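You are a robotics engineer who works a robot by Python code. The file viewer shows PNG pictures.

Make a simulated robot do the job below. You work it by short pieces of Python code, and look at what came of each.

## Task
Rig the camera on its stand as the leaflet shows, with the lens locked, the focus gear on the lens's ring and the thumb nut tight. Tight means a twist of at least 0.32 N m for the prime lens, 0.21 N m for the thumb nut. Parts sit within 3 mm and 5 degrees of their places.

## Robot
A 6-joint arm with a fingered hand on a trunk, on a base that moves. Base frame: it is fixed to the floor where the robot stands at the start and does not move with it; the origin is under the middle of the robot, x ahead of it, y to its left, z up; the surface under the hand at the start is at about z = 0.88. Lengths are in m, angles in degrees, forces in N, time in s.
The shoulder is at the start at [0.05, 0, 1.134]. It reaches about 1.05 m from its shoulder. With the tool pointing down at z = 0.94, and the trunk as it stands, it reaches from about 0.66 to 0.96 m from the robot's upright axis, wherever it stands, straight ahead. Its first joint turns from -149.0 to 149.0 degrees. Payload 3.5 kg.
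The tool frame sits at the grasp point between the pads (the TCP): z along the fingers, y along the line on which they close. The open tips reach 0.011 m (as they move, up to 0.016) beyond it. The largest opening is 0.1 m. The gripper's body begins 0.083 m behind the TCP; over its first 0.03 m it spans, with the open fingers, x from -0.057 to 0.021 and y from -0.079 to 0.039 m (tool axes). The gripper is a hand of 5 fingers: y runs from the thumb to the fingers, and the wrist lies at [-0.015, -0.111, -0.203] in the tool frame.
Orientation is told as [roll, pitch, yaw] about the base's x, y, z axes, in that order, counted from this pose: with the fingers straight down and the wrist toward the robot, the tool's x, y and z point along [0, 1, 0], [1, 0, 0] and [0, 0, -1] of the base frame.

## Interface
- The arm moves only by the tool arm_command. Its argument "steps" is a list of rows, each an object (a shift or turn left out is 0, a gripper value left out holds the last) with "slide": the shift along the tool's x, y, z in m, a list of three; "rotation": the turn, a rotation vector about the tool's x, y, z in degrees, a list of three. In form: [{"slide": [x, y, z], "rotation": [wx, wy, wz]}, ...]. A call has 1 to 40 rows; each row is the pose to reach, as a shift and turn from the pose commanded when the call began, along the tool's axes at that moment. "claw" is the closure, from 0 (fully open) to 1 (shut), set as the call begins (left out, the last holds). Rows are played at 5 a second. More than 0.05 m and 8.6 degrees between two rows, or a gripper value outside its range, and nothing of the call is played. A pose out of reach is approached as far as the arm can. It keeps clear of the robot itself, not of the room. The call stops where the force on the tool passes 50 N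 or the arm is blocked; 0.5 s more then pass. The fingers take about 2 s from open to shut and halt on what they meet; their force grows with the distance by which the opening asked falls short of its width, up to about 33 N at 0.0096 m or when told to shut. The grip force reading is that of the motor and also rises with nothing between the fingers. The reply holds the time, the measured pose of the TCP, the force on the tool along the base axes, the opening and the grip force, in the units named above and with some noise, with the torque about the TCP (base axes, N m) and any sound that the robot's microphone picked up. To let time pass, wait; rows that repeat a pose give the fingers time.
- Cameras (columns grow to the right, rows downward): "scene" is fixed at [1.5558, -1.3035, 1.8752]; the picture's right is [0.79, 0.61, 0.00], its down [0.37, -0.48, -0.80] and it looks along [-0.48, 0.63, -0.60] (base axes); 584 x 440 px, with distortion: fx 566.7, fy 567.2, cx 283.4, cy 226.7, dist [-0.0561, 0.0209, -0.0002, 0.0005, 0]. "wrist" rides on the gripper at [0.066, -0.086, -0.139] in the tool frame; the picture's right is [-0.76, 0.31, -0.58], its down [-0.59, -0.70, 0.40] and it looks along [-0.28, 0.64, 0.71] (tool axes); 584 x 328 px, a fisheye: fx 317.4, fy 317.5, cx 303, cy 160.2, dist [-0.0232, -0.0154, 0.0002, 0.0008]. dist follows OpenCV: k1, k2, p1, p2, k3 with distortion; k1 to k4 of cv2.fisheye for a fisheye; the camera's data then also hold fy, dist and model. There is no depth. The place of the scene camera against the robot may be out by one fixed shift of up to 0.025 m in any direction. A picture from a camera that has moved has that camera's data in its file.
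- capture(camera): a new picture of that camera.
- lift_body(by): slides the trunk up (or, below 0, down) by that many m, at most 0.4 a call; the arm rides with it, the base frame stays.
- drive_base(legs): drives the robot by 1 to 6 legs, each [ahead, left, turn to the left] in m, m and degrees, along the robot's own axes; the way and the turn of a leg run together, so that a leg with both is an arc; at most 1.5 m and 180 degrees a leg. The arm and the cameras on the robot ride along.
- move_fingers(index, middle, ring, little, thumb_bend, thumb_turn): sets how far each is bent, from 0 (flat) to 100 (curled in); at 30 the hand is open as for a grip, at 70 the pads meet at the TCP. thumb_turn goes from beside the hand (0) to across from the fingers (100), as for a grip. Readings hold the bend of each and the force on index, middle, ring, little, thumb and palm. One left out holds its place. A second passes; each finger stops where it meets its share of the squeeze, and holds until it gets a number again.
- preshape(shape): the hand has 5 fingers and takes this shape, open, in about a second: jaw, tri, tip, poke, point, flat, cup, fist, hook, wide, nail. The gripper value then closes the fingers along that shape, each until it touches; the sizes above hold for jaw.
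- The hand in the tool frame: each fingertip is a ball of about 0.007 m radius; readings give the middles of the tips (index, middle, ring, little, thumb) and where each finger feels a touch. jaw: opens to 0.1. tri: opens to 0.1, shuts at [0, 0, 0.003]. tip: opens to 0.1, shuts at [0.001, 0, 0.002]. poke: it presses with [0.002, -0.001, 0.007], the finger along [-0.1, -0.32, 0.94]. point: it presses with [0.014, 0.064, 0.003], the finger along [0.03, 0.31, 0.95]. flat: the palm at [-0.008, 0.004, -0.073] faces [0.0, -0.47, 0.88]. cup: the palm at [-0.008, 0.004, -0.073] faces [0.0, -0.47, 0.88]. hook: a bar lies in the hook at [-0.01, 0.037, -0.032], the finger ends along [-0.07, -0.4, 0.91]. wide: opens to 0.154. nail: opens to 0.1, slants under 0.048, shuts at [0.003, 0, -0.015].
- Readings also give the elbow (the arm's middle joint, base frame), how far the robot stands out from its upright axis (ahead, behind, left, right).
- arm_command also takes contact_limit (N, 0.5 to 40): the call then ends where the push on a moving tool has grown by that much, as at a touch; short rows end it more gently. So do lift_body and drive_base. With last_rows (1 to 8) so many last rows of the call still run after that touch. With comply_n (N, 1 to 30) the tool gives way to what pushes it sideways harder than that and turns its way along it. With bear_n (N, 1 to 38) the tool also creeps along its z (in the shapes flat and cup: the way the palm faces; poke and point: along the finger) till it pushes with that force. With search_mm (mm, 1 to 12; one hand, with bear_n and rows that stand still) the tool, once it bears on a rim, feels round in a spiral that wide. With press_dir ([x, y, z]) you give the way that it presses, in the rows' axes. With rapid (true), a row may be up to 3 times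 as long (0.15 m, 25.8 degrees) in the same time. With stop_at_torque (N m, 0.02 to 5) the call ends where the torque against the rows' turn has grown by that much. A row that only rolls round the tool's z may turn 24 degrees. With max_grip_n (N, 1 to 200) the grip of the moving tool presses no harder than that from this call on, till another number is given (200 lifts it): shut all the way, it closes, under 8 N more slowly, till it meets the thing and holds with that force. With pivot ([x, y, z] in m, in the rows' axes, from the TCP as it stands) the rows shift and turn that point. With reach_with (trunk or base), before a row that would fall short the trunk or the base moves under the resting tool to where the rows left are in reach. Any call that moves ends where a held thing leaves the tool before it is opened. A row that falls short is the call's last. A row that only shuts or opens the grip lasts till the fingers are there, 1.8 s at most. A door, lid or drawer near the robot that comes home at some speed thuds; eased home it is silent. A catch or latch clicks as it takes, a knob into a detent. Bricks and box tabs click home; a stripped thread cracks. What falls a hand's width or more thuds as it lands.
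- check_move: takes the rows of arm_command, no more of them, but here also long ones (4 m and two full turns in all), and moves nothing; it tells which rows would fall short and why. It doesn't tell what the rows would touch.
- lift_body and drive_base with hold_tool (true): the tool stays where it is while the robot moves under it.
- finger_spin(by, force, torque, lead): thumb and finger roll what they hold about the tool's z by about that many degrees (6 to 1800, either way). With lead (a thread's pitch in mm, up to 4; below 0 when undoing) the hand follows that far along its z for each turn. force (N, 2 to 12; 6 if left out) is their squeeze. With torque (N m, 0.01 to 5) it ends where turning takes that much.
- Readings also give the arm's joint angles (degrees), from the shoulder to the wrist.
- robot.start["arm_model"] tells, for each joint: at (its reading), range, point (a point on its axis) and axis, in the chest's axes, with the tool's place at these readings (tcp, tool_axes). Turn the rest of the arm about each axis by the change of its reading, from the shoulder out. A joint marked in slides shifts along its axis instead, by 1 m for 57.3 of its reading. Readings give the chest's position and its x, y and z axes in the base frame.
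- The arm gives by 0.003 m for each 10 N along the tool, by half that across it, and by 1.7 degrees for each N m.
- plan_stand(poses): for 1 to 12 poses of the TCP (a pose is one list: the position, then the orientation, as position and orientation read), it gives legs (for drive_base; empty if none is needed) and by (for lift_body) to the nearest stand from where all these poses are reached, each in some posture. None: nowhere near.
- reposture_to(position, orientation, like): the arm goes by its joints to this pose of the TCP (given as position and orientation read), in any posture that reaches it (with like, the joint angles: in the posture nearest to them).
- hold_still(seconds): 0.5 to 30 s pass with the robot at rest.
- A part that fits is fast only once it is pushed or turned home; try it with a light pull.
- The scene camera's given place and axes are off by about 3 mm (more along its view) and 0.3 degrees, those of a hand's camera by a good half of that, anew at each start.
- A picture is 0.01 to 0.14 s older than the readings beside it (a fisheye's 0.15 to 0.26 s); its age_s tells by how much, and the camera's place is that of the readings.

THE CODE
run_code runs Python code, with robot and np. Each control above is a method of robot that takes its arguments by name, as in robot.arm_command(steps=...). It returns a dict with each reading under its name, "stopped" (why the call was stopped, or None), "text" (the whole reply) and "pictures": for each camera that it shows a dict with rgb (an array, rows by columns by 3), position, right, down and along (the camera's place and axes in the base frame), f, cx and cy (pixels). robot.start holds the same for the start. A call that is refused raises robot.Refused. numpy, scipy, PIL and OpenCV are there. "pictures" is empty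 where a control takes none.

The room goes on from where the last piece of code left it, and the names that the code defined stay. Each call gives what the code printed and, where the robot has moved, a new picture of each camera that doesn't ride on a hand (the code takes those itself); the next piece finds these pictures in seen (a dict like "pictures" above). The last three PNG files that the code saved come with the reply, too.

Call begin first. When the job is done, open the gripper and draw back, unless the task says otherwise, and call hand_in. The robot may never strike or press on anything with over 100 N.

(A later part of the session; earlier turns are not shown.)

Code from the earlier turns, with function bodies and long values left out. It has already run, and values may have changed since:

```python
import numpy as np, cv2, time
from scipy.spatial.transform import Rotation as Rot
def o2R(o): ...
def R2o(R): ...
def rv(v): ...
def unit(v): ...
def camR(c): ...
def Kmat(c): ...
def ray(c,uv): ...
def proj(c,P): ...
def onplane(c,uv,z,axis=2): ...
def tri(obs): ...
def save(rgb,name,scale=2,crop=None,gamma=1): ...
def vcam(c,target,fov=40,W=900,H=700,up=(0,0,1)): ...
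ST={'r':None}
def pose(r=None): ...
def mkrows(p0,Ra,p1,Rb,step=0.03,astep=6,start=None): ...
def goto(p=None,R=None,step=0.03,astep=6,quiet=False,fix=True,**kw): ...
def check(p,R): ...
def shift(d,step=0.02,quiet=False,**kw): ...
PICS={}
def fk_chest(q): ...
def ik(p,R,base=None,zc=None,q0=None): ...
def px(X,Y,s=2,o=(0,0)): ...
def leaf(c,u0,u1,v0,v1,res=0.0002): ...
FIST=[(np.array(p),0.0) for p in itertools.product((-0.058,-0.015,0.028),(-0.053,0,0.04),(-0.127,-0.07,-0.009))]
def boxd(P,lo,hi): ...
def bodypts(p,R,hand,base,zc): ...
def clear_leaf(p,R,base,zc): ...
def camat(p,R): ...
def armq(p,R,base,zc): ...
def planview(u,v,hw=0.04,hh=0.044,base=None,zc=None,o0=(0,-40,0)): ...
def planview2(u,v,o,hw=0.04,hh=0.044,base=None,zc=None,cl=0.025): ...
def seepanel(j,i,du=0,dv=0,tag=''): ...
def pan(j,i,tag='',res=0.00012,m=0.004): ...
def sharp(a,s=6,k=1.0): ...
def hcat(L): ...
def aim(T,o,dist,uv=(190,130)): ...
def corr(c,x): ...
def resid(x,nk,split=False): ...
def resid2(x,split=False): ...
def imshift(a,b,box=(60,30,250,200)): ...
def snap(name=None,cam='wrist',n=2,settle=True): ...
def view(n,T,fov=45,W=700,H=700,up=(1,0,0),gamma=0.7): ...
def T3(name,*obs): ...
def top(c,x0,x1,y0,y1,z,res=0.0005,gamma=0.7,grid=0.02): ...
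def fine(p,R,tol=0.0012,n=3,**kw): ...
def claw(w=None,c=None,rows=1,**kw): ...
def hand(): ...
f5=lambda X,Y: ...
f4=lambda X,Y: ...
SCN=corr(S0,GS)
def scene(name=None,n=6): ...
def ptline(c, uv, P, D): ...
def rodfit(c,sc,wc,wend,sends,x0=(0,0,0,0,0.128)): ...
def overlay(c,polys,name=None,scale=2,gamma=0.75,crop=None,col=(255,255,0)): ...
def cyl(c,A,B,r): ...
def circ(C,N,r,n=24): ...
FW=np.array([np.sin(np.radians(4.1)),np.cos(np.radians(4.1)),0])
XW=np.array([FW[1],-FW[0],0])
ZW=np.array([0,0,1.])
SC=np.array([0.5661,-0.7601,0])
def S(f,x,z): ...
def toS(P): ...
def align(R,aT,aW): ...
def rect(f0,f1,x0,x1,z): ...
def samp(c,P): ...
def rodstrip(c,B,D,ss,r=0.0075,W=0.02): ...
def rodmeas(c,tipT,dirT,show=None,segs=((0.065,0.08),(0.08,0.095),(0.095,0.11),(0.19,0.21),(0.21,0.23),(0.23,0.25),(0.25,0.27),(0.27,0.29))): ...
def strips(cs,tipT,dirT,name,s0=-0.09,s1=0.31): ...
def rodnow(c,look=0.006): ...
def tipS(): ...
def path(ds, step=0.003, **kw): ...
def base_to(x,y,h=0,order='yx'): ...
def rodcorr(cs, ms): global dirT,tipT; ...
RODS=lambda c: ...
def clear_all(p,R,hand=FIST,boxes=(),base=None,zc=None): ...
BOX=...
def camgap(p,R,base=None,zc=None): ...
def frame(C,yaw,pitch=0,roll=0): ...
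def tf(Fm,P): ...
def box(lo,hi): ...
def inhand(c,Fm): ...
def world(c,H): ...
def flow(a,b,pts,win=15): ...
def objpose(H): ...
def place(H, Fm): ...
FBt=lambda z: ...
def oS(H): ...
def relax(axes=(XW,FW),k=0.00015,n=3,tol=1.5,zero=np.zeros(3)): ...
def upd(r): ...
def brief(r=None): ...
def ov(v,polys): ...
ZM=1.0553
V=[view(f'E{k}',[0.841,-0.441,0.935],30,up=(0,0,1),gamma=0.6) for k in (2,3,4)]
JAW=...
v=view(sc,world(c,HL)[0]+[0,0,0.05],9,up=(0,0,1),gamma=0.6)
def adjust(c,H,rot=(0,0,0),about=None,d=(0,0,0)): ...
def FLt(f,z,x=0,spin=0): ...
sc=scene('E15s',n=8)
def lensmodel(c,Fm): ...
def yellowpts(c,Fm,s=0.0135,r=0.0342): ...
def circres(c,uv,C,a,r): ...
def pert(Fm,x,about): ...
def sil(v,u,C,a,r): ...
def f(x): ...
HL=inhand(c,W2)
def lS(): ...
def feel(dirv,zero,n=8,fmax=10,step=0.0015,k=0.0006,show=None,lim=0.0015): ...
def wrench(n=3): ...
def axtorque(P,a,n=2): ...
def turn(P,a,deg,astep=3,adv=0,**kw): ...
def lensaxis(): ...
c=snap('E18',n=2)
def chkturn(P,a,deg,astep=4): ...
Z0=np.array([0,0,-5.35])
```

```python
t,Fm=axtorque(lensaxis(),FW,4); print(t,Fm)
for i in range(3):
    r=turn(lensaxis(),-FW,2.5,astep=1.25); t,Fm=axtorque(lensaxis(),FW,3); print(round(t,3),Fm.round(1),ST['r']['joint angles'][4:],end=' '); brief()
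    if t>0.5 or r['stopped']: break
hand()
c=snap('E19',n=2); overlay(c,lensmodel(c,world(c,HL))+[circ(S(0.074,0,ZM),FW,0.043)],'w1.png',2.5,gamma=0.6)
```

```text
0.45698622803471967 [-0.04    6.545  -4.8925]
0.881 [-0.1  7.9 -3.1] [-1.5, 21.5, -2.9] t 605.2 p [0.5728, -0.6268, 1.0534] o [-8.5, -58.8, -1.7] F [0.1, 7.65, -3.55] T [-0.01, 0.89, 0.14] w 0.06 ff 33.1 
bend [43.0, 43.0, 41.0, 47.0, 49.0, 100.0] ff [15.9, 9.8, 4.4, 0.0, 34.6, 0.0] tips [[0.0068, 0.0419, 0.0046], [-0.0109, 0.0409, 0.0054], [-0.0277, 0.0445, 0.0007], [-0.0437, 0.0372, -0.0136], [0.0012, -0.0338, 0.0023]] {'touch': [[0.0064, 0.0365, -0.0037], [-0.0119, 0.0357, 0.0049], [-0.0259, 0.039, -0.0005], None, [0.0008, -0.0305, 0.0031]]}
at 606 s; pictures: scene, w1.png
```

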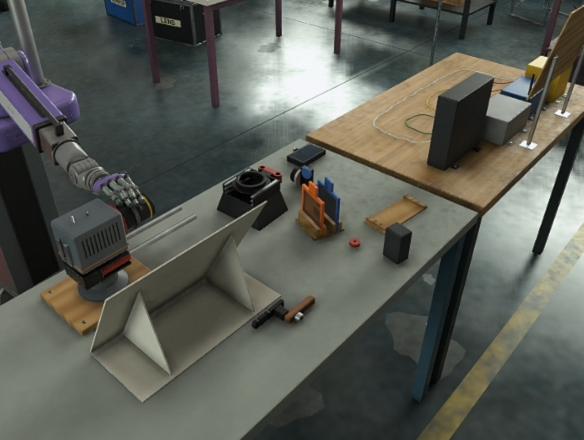

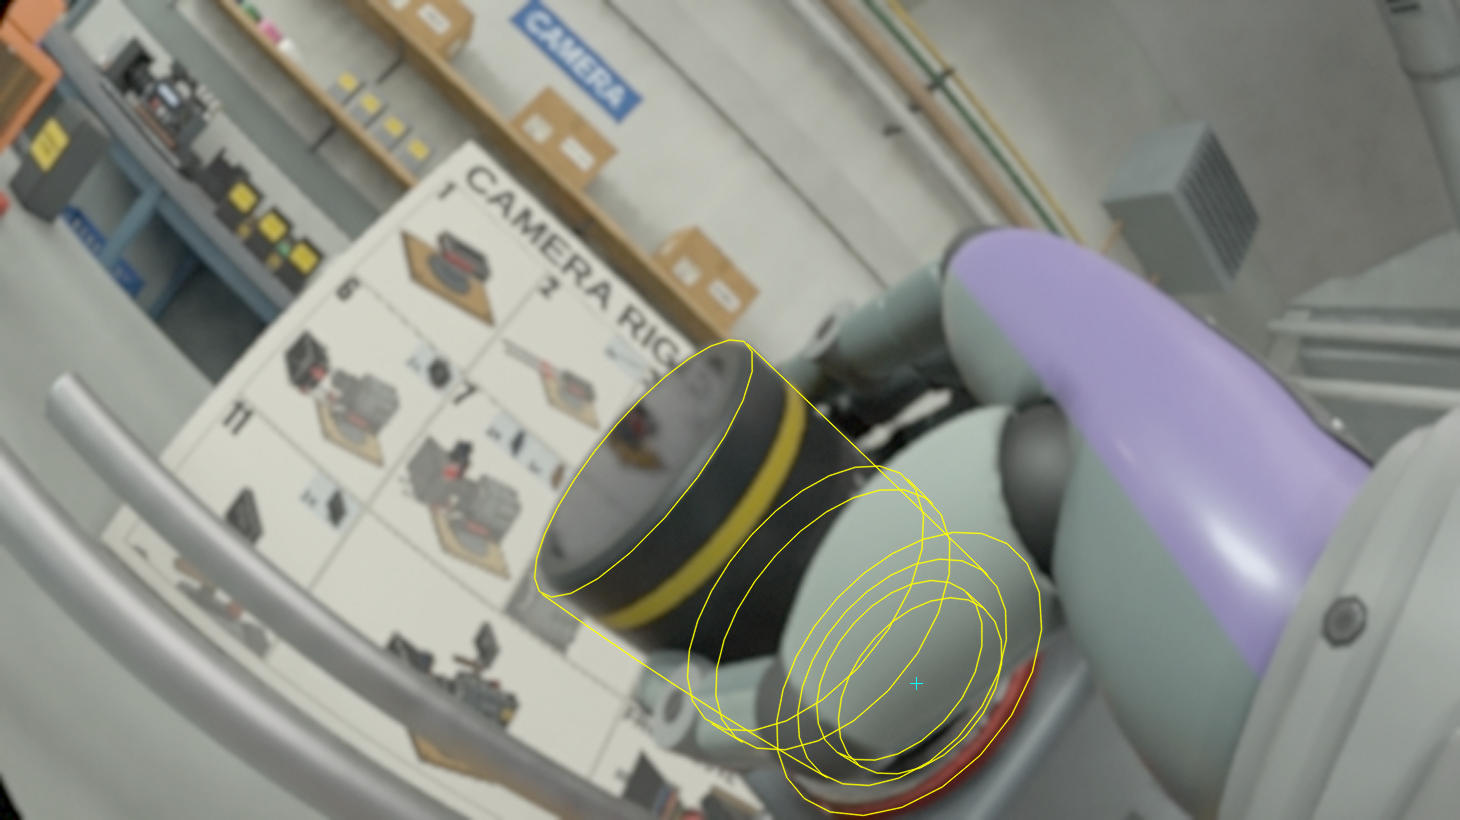

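```python
r=turn(lensaxis(),-FW,-2,astep=1); t,Fm=axtorque(lensaxis(),FW,2); print(round(t,3),Fm.round(1))
claw(0.094,rows=2); hand()
p,R=pose()
r=turn(S(0.13,0,ZM),-FW,-30,astep=3,contact_limit=4); brief()
p,R=pose(); shift(-R[:,2]*0.07+FW*0.01,step=0.01,contact_limit=4)
goto([0.56,-0.66,1.17],[0,0,0])
c=snap('E20',n=2); FL3=FLt(0.166,ZM); overlay(c,lensmodel(c,FL3)+RODS(c),'w1.png',2.5,gamma=0.6)
```

```text
0.434 [-1.4  8.2 -7.7]
t 610.6 p [0.5727, -0.6264, 1.0539] o [-9.2, -56.9, -0.7] F [0.26, 0.39, -0.39] T [-0.03, -0.01, 0.0] w 0.0927 ff 0.0 
bend [32.0, 32.0, 30.0, 33.0, 35.0, 98.0] ff [0.0, 0.0, 0.1, 0.0, 0.0, 0.1] tips [[0.0064, 0.0532, 0.0013], [-0.011, 0.0549, 0.0044], [-0.0275, 0.057, 0.0014], [-0.0427, 0.0517, -0.0197], [-0.0002, -0.0546, 0.0035]] {}
   >> 612.1 {'out of reach, approached as far as the arm can': "row 6 (row 6: the arm can't take that pose from this posture; short by 0.001 m and 4.0 degrees)"}
t 612.1 p [0.5727, -0.6292, 1.0558] o [-7.0, -44.2, -3.5] F [0.7, -0.1, -0.6] T [0.02, -0.03, 0.01] w 0.0928 ff 0.0 
   >> 615.2 {'out of reach, approached as far as the arm can': 'row 8 (row 8: joint 3 at its end (1 is at the shoulder); short by 0.006 m and 0.0 degrees)'}
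t 615.2 p [0.53, -0.6106, 1.1036] o [-6.9, -44.2, -3.3] F [1.5, 0.0, -0.4] T [0.02, -0.03, -0.01] w 0.0928 ff 0.0 
t 617.3 p [0.5599, -0.6585, 1.1688] o [0.0, 0.0, -0.2] F [0.3, -0.9, -1.0] T [0.0, 0.02, 0.0] w 0.0927 ff 0.2
at 618 s; pictures: scene, w1.png
```

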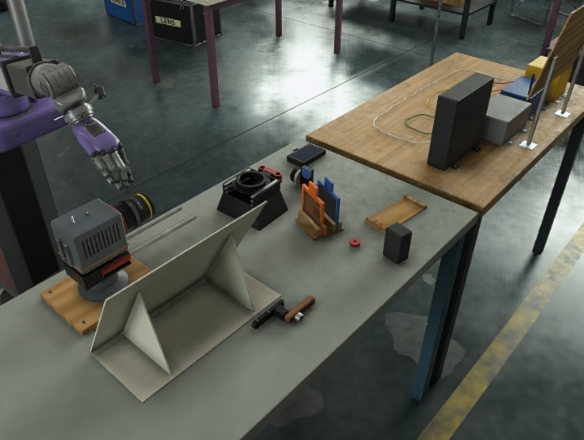

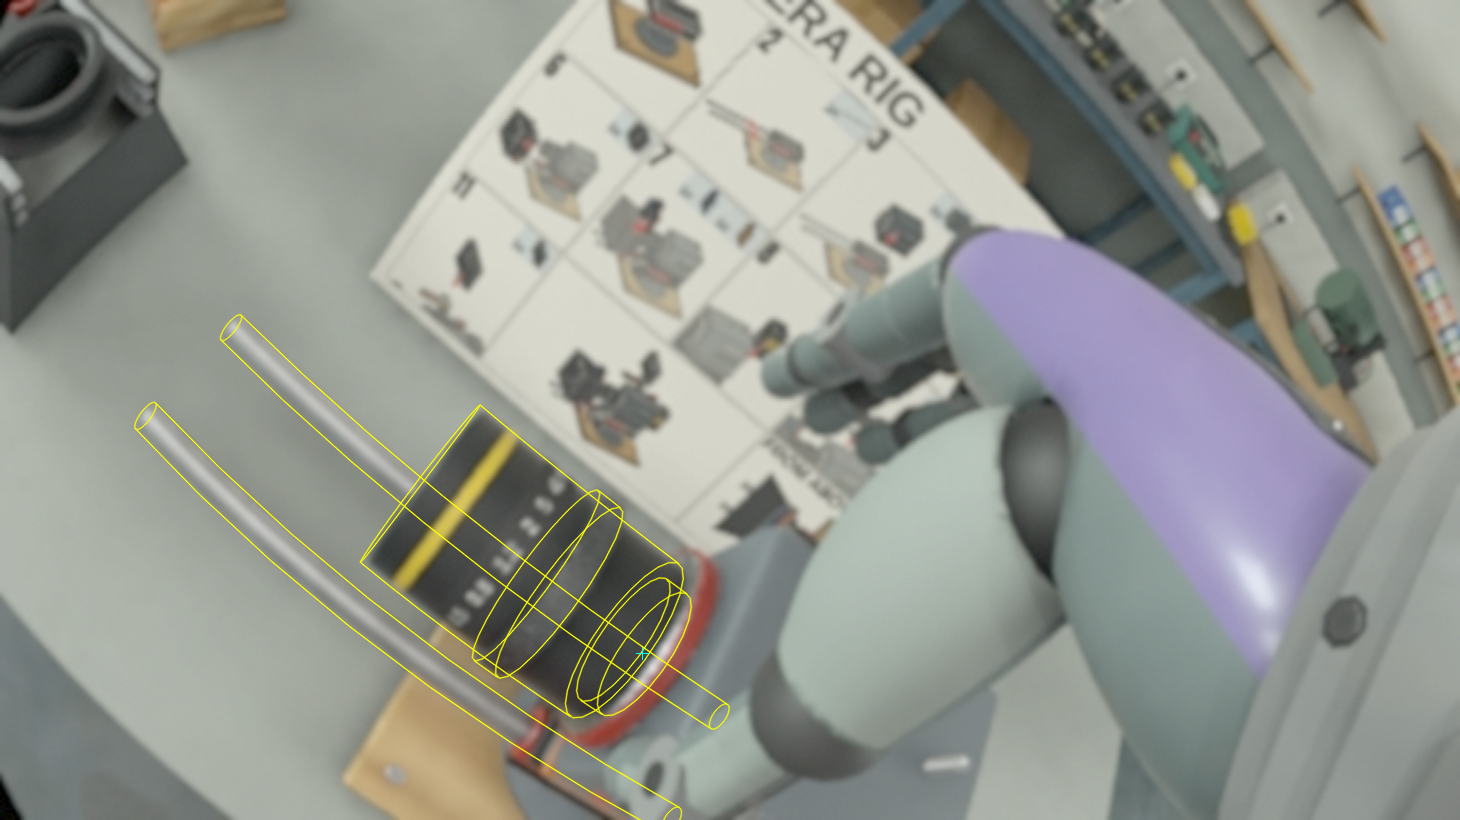

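```python
upd(robot.preshape(shape='fist'))
goto([0.60,-0.70,1.17],[0,15,0],quiet=True)
c=snap('E21',n=3)
def topS(c,f0,f1,x0,x1,z,res=0.0002,gamma=0.6,grid=0.01):
    fs=np.arange(f1,f0,-res); xs=np.arange(x1,x0,-res); Fg,X=np.meshgrid(fs,xs)
    uv=proj(c,SC+Fg.reshape(-1,1)*FW+X.reshape(-1,1)*XW+ZW*z).astype(np.float32)
    a=cv2.remap(c['rgb'],uv[:,0].reshape(X.shape),uv[:,1].reshape(X.shape),cv2.INTER_CUBIC); a=(255*(a/255.)**gamma).astype(np.uint8)
    for x in np.arange(np.ceil(x0/grid)*grid,x1,grid):
        j=int(round((x1-x)/res)); cv2.putText(a,f'{x*1000:.0f}',(2,j+4),0,0.4,(255,255,0),1)
    for f in np.arange(np.ceil(f0/grid)*grid,f1,grid):
        i=int(round((f1-f)/res)); cv2.putText(a,f'{f*1000:.0f}',(i-12,14),0,0.4,(255,255,0),1)
        for x in np.arange(np.ceil(x0/grid)*grid,x1,grid): cv2.circle(a,(i,int(round((x1-x)/res))),1,(0,255,255),-1)
    return a
save(topS(c,0.03,0.2,-0.06,0.06,ZM+0.034),'w1.png',1)
goto([0.58,-0.50,1.2],[0,0,0],quiet=True)
base_to(-0.1,-0.1)
BOX['rig']=([0.51,-0.86,0.8],[0.63,-0.59,1.13]); BOX['ff']=([0.645,-0.105,0.8],[0.80,-0.04,0.96])
T=[0.72,-0.08,0.91]
cands=[((0,15,0),0.22,(150,200)),((-45,0,-35),0.22,(190,110)),((0,-20,-10),0.22,(190,130)),((25,0,35),0.24,(190,130))]
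VB=[]
for o,d,uv in cands:
    p=aim(T,o,d,uv); print(o,p,clear_all(p,o,boxes=BOX),ik(p,o),ray(camat(p,o2R(o)),uv),camgap(p,o)); VB.append((p,o))
```

```text
t 626.6 p [0.6967, -0.0686, 1.2018] o [0.0, -0.4, 0.9] F [-0.7, 0.0, 0.3] T [0.01, -0.03, 0.0] w 0.0 ff 0.0 
base [-0.1041, -0.1039, 0.9]
(0, 15, 0) [ 0.7505 -0.1523  0.9723] {'leaf': 0.285, 'table': 0.091, 'batt': 0.248, 'filt': -0.016, 'matte': 0.02, 'mon': 0.329, 'rig': 0.364, 'rods': 0.27, 'ff': 0.022} (array([  5.7,  89.3,   0. ,  15.7,   1.9, -67.4,  -5.2]), True) [ 0.0823  0.0306 -0.9961] 90.0
(-45, 0, -35) [ 0.6642 -0.0833  0.9962] {'leaf': 0.385, 'table': 0.103, 'batt': 0.339, 'filt': 0.09, 'matte': 0.08, 'mon': 0.223, 'rig': 0.458, 'rods': 0.345, 'ff': 0.023} (array([-14.5,  85.6,   0. ,  14.5, -55.5, -90.5,  36.7]), True) [ 0.2028 -0.7518 -0.6274] 107.4
(0, -20, -10) [ 0.6593 -0.1477  0.9384] {'leaf': 0.296, 'table': 0.049, 'batt': 0.355, 'filt': 0.08, 'matte': -0.024, 'mon': 0.401, 'rig': 0.383, 'rods': 0.265, 'ff': 0.015} (array([  3.8,  78. ,   0. ,   4.2, -16.1, -22. ,  18.8]), True) [ 0.8051 -0.0885 -0.5864] 126.6
(25, 0, 35) [ 0.737  -0.1855  0.931 ] {'leaf': 0.16, 'table': 0.035, 'batt': 0.223, 'filt': -0.04, 'matte': -0.018, 'mon': 0.392, 'rig': 0.21, 'rods': 0.143, 'ff': 0.04} (array([ 17.5,  82.9,   0. ,  18.2,  43.9, -78.6, -50.5]), True) [ 0.2299  0.6462 -0.7277] 54.9
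at 627 s; pictures: scene, w1.png
```

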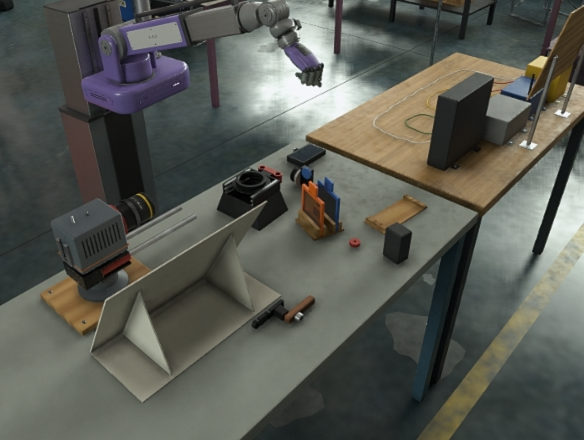

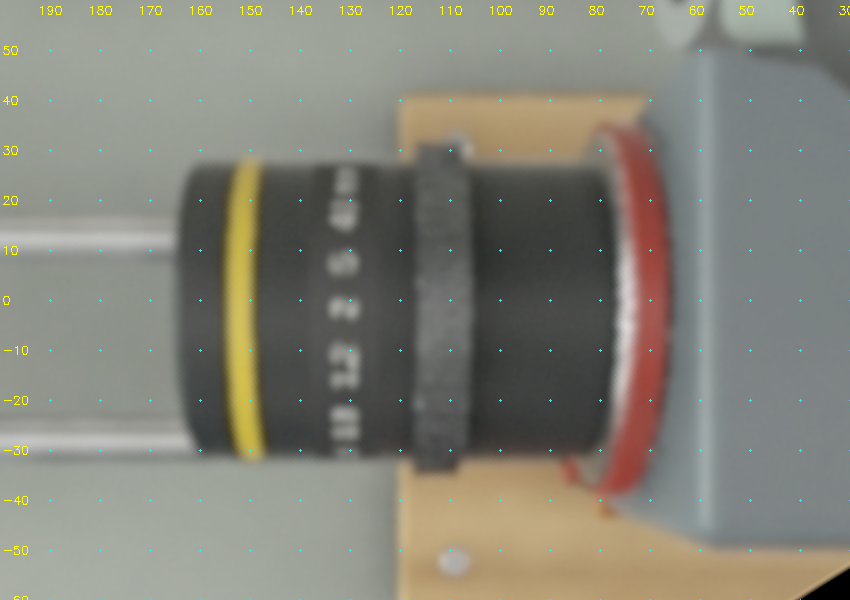

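```python
def safego(p,o,hand=FIST,mincl=0.01,**kw):
    R=o2R(o) if np.shape(o)==(3,) else o; p0,Ra=pose(); w=Rot.from_matrix(Ra.T@R).as_rotvec(degrees=True)
    for f in np.linspace(0.15,1,7):
        cl=clear_all(p0+(np.array(p)-p0)*f,Ra@rv(w*f),hand,BOX)
        assert min(cl.values())>mincl,(f,cl)
    r=goto(p,R,**kw); assert not r['stopped']; return r
for k,(p,o) in enumerate([([0.72,-0.14,1.05],(0,12,0)),([0.65,-0.12,1.02],(0,-15,-10)),([0.664,-0.07,1.0],(-45,0,-35)),([0.66,-0.05,0.985],(-62,-10,-35))]):
    safego(p,o,quiet=True); snap(f'F{k}',n=3)
V=[view(f'F{k}',[0.72,-0.08,0.91],42,up=(1,0,0) if k==0 else (0,0,1)) for k in range(4)]
save(hcat([v['rgb'] for v in V[:2]]),'w1.png',1,gamma=0.9);save(hcat([v['rgb'] for v in V[2:4]]),'w2.png',1,gamma=0.9)
sc=scene(); v=view(sc,[0.72,-0.08,0.91],6,up=(0,0,1)); save(v['rgb'],'w3.png',1)
```

```text
Traceback (most recent call last):
  File "code95", line 9, in <module>
    safego(p,o,quiet=True); snap(f'F{k}',n=3)
    ~~~~~~^^^^^^^^^^^^^^^^
  File "code95", line 6, in safego
    assert min(cl.values())>mincl,(f,cl)
           ^^^^^^^^^^^^^^^^^^^^^^
AssertionError: (np.float64(0.8583333333333333), {'leaf': 0.43, 'table': 0.073, 'batt': 0.353, 'filt': 0.112, 'matte': 0.112, 'mon': 0.194, 'rig': 0.503, 'rods': 0.39, 'ff': 0.008})
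at 634 s; pictures: scene
```

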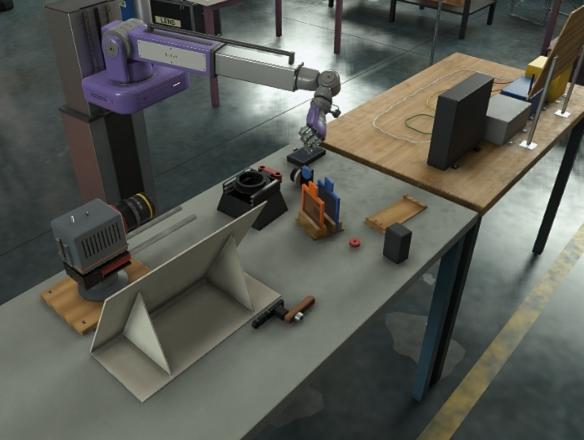

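```python
BOX['monitor']=([0.53,0.0,0.8],[0.635,0.135,0.91])
safego([0.66,-0.05,1.0],(-58,-10,-35),quiet=True); snap('F3',n=3)
V=[view(f'F{k}',[0.72,-0.08,0.91],42,up=(1,0,0) if k==0 else (0,0,1)) for k in range(4)]
save(hcat([v['rgb'] for v in V[:2]]),'w1.png',1,gamma=0.9);save(hcat([v['rgb'] for v in V[2:4]]),'w2.png',1,gamma=0.9)
v=view(dict(SCN,rgb=PICS['B12s']['rgb']),[0.72,-0.08,0.91],6,up=(0,0,1)); save(v['rgb'],'w3.png',1)
```

```text
at 635 s; pictures: scene, w1.png, w2.png, w3.png
```

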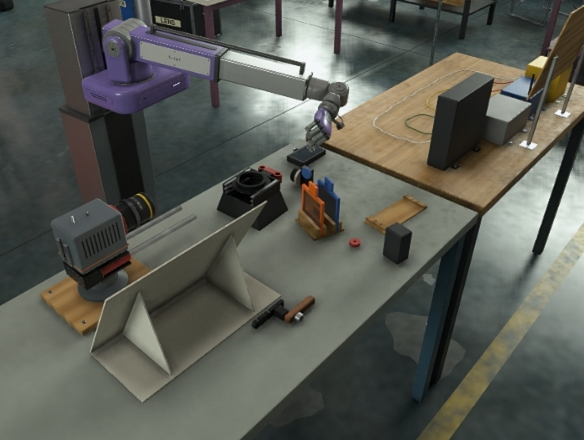

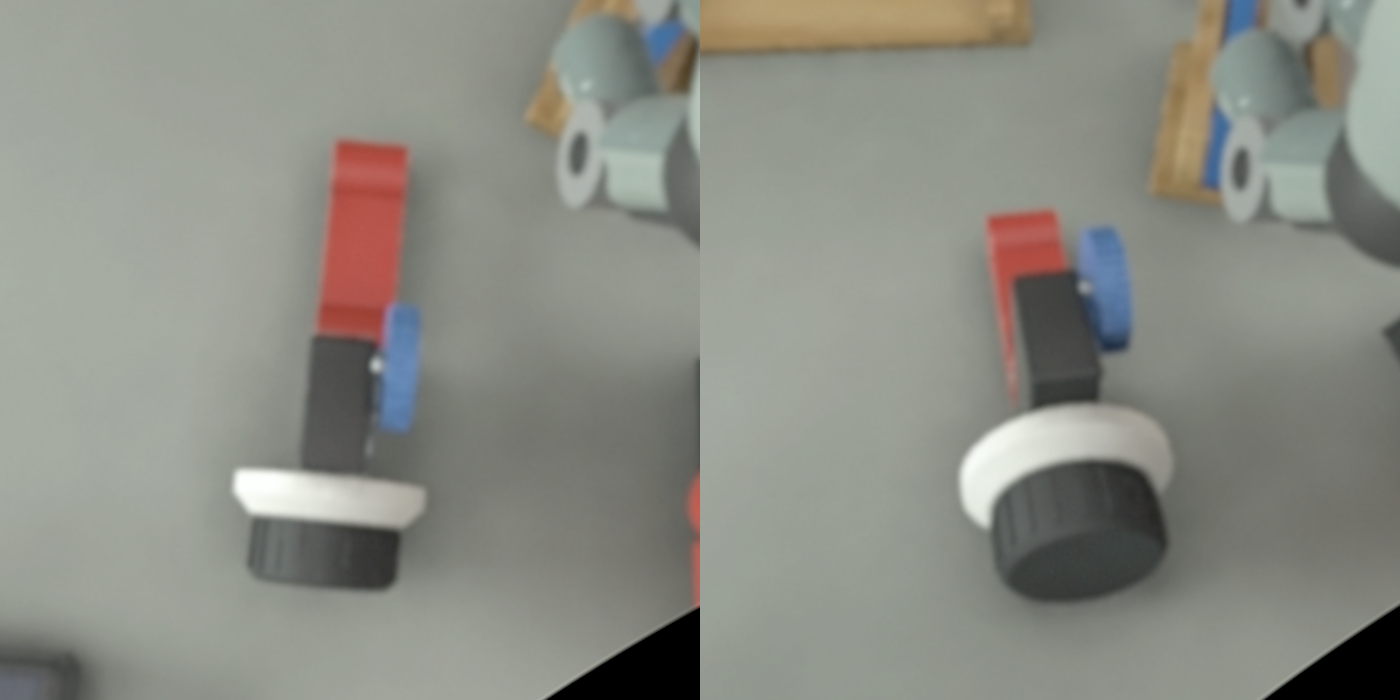

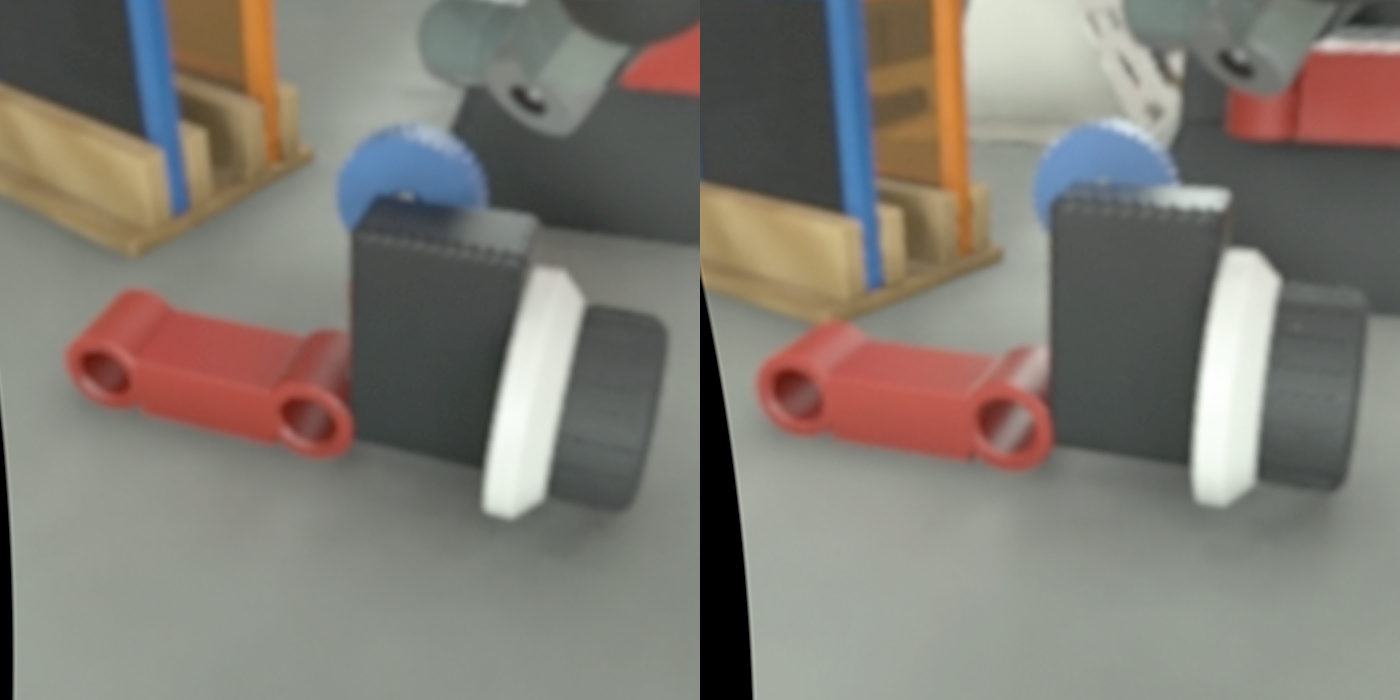

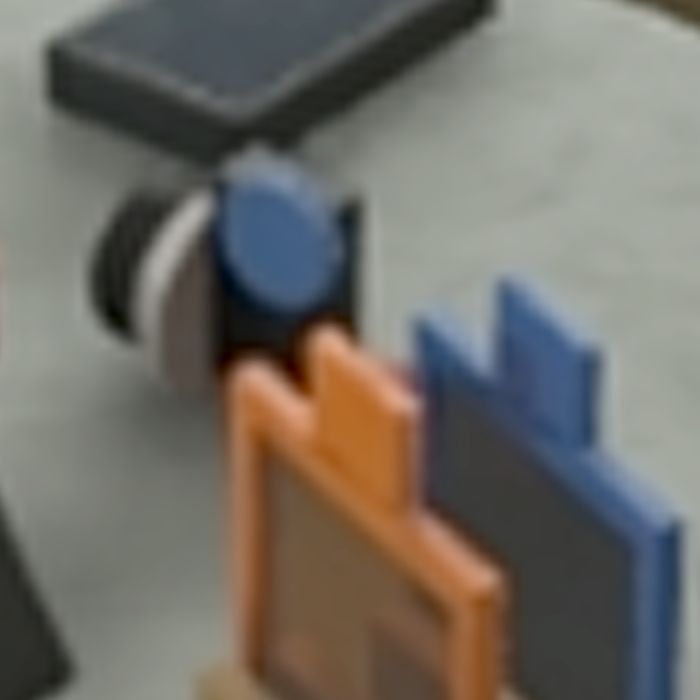

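```python
V0,V1,V2,V3=V
h1=T3('hole far',(V2,(104,373)),(V3,(96,394)),(V0,(334,168)))
h2=T3('hole near',(V2,(314,421)),(V3,(311,427)),(V0,(316,335)))
b1=T3('blk top far +y',(V0,(311,337)),(V1,(313,279)),(V2,(354,235)),(V3,(351,203)))
b2=T3('blk top far -y',(V0,(376,342)),(V1,(376,270)),(V2,(376,198)),(V3,(372,184)))
b3=T3('blk top near +y',(V0,(303,467)),(V1,(331,379)),(V2,(530,257)),(V3,(529,209)))
b4=T3('blk top near -y',(V0,(365,472)),(V1,(399,369)),(V2,(536,216)),(V3,(530,188)))
b5=T3('blk bottom far +y',(V2,(355,440)),(V3,(353,443)))
g=T3('gear',(V0,(401,369)),(V1,(405,288)),(V2,(411,190)),(V3,(406,186)))
k=T3('knob end',(V1,(388,563)),(V0,(321,585)),(V2,(655,420)))
save(hcat([top(PICS['F0'],0.63,0.81,-0.125,-0.025,z,0.00022,grid=0.01) for z in (0.895,0.915,0.948)]),'w1.png',1)
```

```text
hole far [ 0.7889 -0.075   0.893 ] [[-2.1, 0.2], [-0.2, -0.7], [0.6, 1.7]]
hole near [ 0.7275 -0.069   0.8932] [[-2.8, 1.2], [0.0, -1.6], [0.6, 2.1]]
blk top far +y [ 0.7162 -0.0683  0.9504] [[0.6, -1.1], [-0.9, -3.7], [0.2, 2.1], [4.4, 1.9]]
blk top far -y [ 0.715  -0.0863  0.9504] [[-0.6, -1.7], [-0.0, -3.2], [1.0, 0.5], [3.5, 2.7]]
blk top near +y [ 0.6786 -0.0656  0.9522] [[-2.8, 2.6], [3.3, -1.6], [-0.7, 1.1], [-2.3, -0.1]]
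blk top near -y [ 0.6782 -0.0827  0.9523] [[-1.7, -0.7], [2.0, -3.8], [1.8, 1.3], [1.3, 1.8]]
blk bottom far +y [ 0.7163 -0.0689  0.8895] [[-1.6, -0.1], [1.7, 0.1]]
gear [ 0.7077 -0.0932  0.9491] [[-1.6, -2.5], [1.6, -4.1], [1.9, 3.2], [3.4, 1.0]]
knob end [ 0.6456 -0.0712  0.9103] [[-1.3, 3.5], [0.2, -0.6], [-1.9, -3.0]]
at 635 s; pictures: w1.png
```

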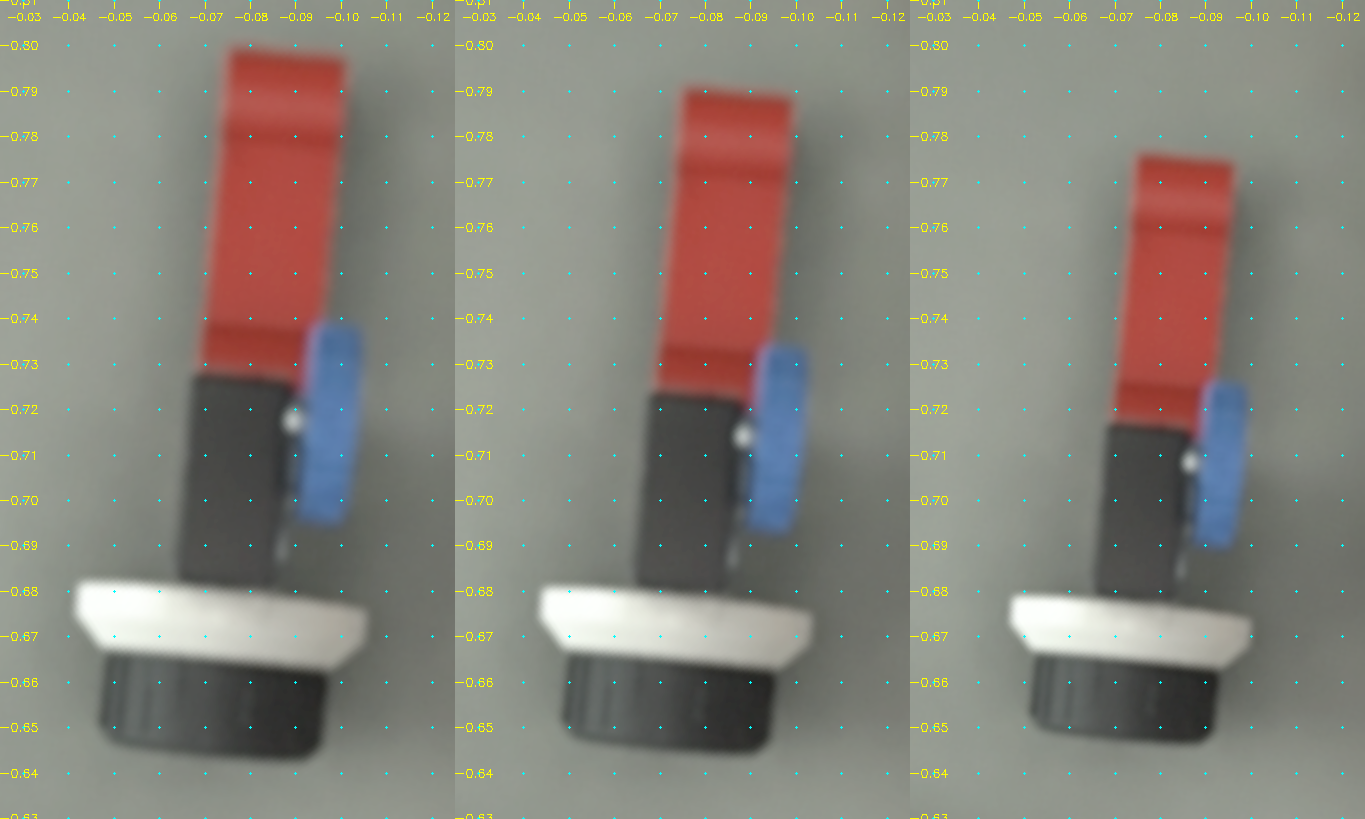

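```python
Xa,Ya,Za=np.eye(3)
FFM=[circ([sx*0.03,0,0],Ya,r) for sx in(1,-1) for r in(0.008,0.0115)]+[circ([0.03,-0.025,0],Ya,0.0115),np.array([[0.0415,0,0],[0.0415,-0.025,0]])]+box([-0.080,-0.0185,-0.004],[-0.042,-0.0005,0.058])+[circ([-0.0485,y,0.056],Ya,0.018) for y in(-0.021,-0.030)]+[circ([x,-0.0095,0.018],Xa,r) for x,r in((-0.080,0.03),(-0.086,0.03),(-0.094,0.024),(-0.113,0.023))]
FF0=frame([0.7582,-0.072,0.893],-5.3)
M=[tf(FF0,P) for P in FFM]
save(hcat([ov(V[0],M),ov(V[3],M)]),'w1.png',1)
RF=rv([0,0,-5.3])@rv([0,-20,0])@o2R([0,0,-90]); pF=tf(FF0,[-0.0505,-0.015,0.0535])
print(pF,ik(pF,RF),camgap(pF,RF),clear_all(pF,RF,JAW,BOX))
safego([0.68,-0.07,1.06],(-30,-10,-55),quiet=True)
upd(robot.preshape(shape='tri'))
claw(0.05); hand()
goto(pF+[0,0,0.07],RF)
c=snap('F4'); overlay(c,M,'w2.png',2.5,gamma=0.7)
```

```text
[ 0.7065 -0.0823  0.9465] (array([-10.6,  83.8,   0. ,  13. , -41.7, -80.4, 119.6]), True) 148.2 {'leaf': 0.352, 'table': 0.049, 'batt': 0.336, 'filt': 0.061, 'matte': 0.033, 'mon': 0.242, 'rig': 0.447, 'rods': 0.328, 'ff': 0.007, 'monitor': 0.08}
t 639.4 p [0.6772, -0.0685, 1.0604] o [-29.9, -10.3, -55.4] F [-0.01, -0.03, -0.04] T [0.02, -0.02, 0.02] w 0.0501 ff 0.1 
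bend [50.0, 51.0, 94.0, 96.0, 50.0, 100.0] ff [0.0, 0.1, 0.0, 0.0, 0.1, 0.0] tips [[0.009, 0.0317, 0.0036], [-0.009, 0.031, 0.0036], [-0.0243, -0.0173, -0.0406], [-0.0326, -0.0162, -0.0488], [0.0003, -0.0328, 0.0028]] {}
t 642.1 p [0.7072, -0.0836, 1.0158] o [20.2, 0.0, -94.9] F [-0.4, 0.0, 0.0] T [0.01, -0.01, -0.03] w 0.0509 ff 0.0
at 643 s; pictures: scene, w1.png, w2.png
```

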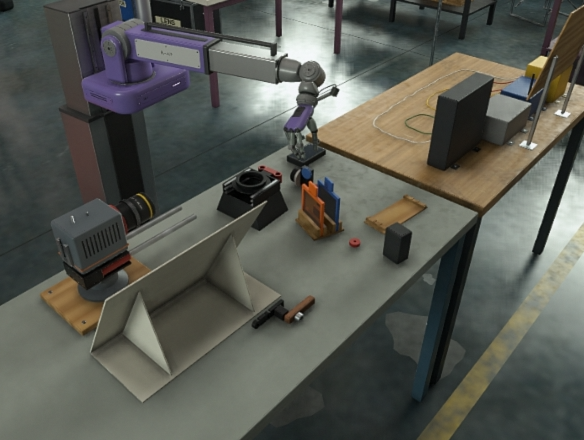

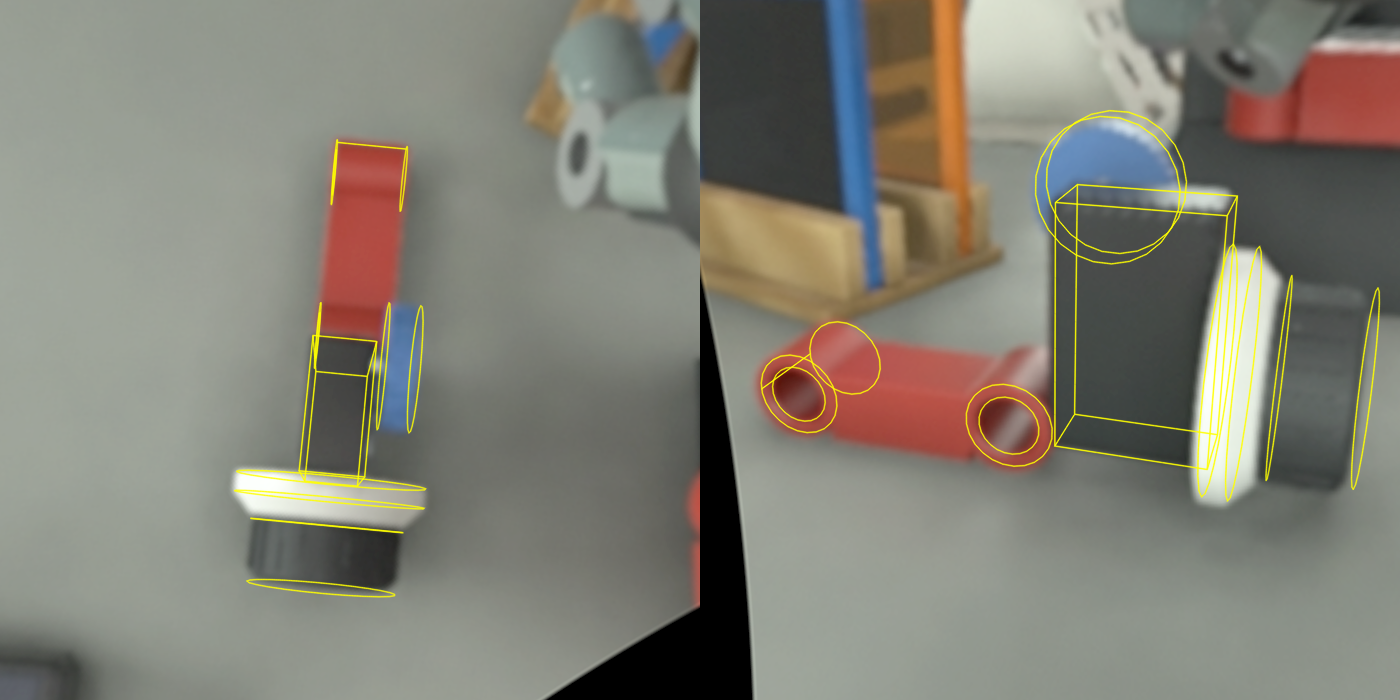

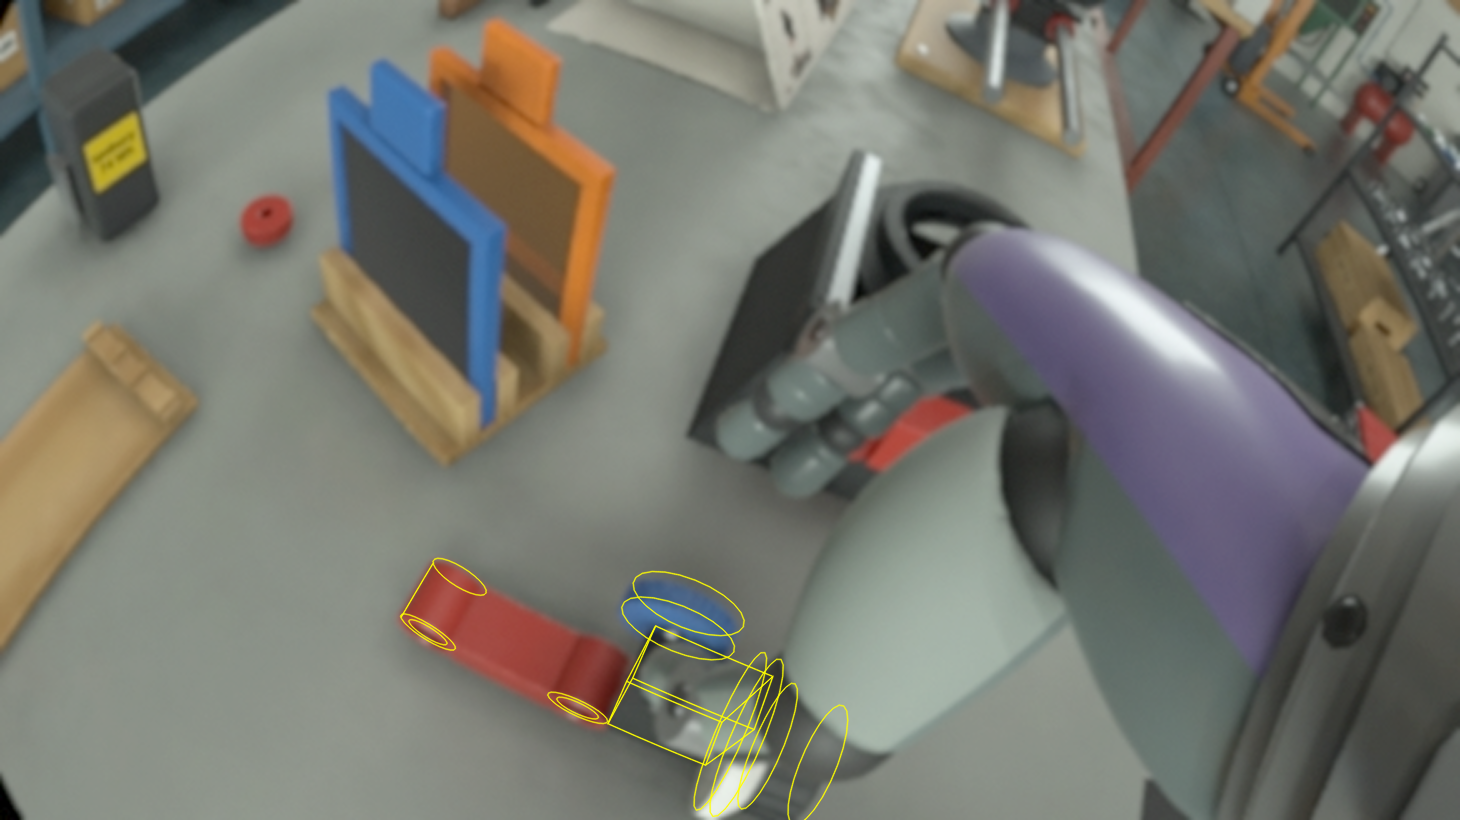

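```python
fine(pF+[0,0,0.02],RF,n=1,contact_limit=3)
fine(pF+[0,0,-0.0005],RF,contact_limit=3,tol=0.001,n=4)
claw(0.04)
claw(c=1,rows=4); hand()
c=snap('F5'); overlay(c,M,'w1.png',2.5,gamma=0.7)
HF=inhand(c,FF0)
shift([0,0,0.015],step=0.004); upd(robot.hold_still(seconds=1)); brief(); hand()
c=snap('F6'); overlay(c,[tf(world(c,HF),P) for P in FFM],'w2.png',2.5,gamma=0.7)
```

```text
t 644.9 p [0.7095, -0.0833, 0.9676] o [20.0, 0.0, -95.1] F [-0.3, -0.4, 0.0] T [-0.04, -0.01, 0.01] w 0.0509 ff 0.0 
t 648.0 p [0.7072, -0.0821, 0.9469] o [20.4, -0.2, -95.1] F [0.3, -0.1, -0.2] T [0.01, 0.02, 0.02] w 0.0509 ff 0.1 
t 649.1 p [0.7071, -0.0822, 0.9469] o [20.4, -0.2, -95.1] F [-0.07, -0.04, -0.02] T [-0.01, -0.01, -0.02] w 0.0392 ff 0.1 
t 650.9 p [0.7072, -0.0821, 0.9464] o [20.4, -0.2, -95.1] F [-0.19, -0.3, 0.06] T [0.06, -0.02, 0.01] w 0.0217 ff 33.1 
bend [64.0, 63.0, 97.0, 99.0, 57.0, 100.0] ff [15.6, 15.4, 0.0, 0.1, 31.5, 0.0] tips [[0.0108, 0.015, 0.0033], [-0.0088, 0.0159, 0.0039], [-0.0231, -0.0181, -0.046], [-0.0326, -0.0176, -0.0536], [-0.001, -0.0227, 0.0016]] {'touch': [[0.011, 0.0119, 0.0031], [-0.0094, 0.0118, 0.0039], None, None, [-0.0005, -0.017, 0.0018]]}
t 652.7 p [0.7075, -0.0821, 0.9623] o [20.4, -0.4, -95.1] F [-0.2, -0.1, -3.2] T [-0.02, 0.0, -0.02] w 0.0187 ff 32.8 
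t 653.7 p [0.7076, -0.0821, 0.9623] o [20.4, -0.3, -95.1] F [0.1, -0.02, -3.47] T [-0.05, -0.04, 0.01] w 0.0185 ff 33.3 
bend [63.0, 63.0, 100.0, 100.0, 57.0, 100.0] ff [14.9, 15.5, 0.1, 0.0, 30.5, 0.0] tips [[0.0066, 0.0155, 0.0039], [-0.0107, 0.016, 0.0039], [-0.0228, -0.019, -0.0546], [-0.0316, -0.0168, -0.0617], [-0.0006, -0.0221, 0.0029]] {'touch': [[0.0072, 0.0122, 0.0047], [-0.0116, 0.012, 0.0038], None, None, [-0.0011, -0.0175, 0.0033]]}
at 654 s; pictures: scene, w1.png, w2.png
```

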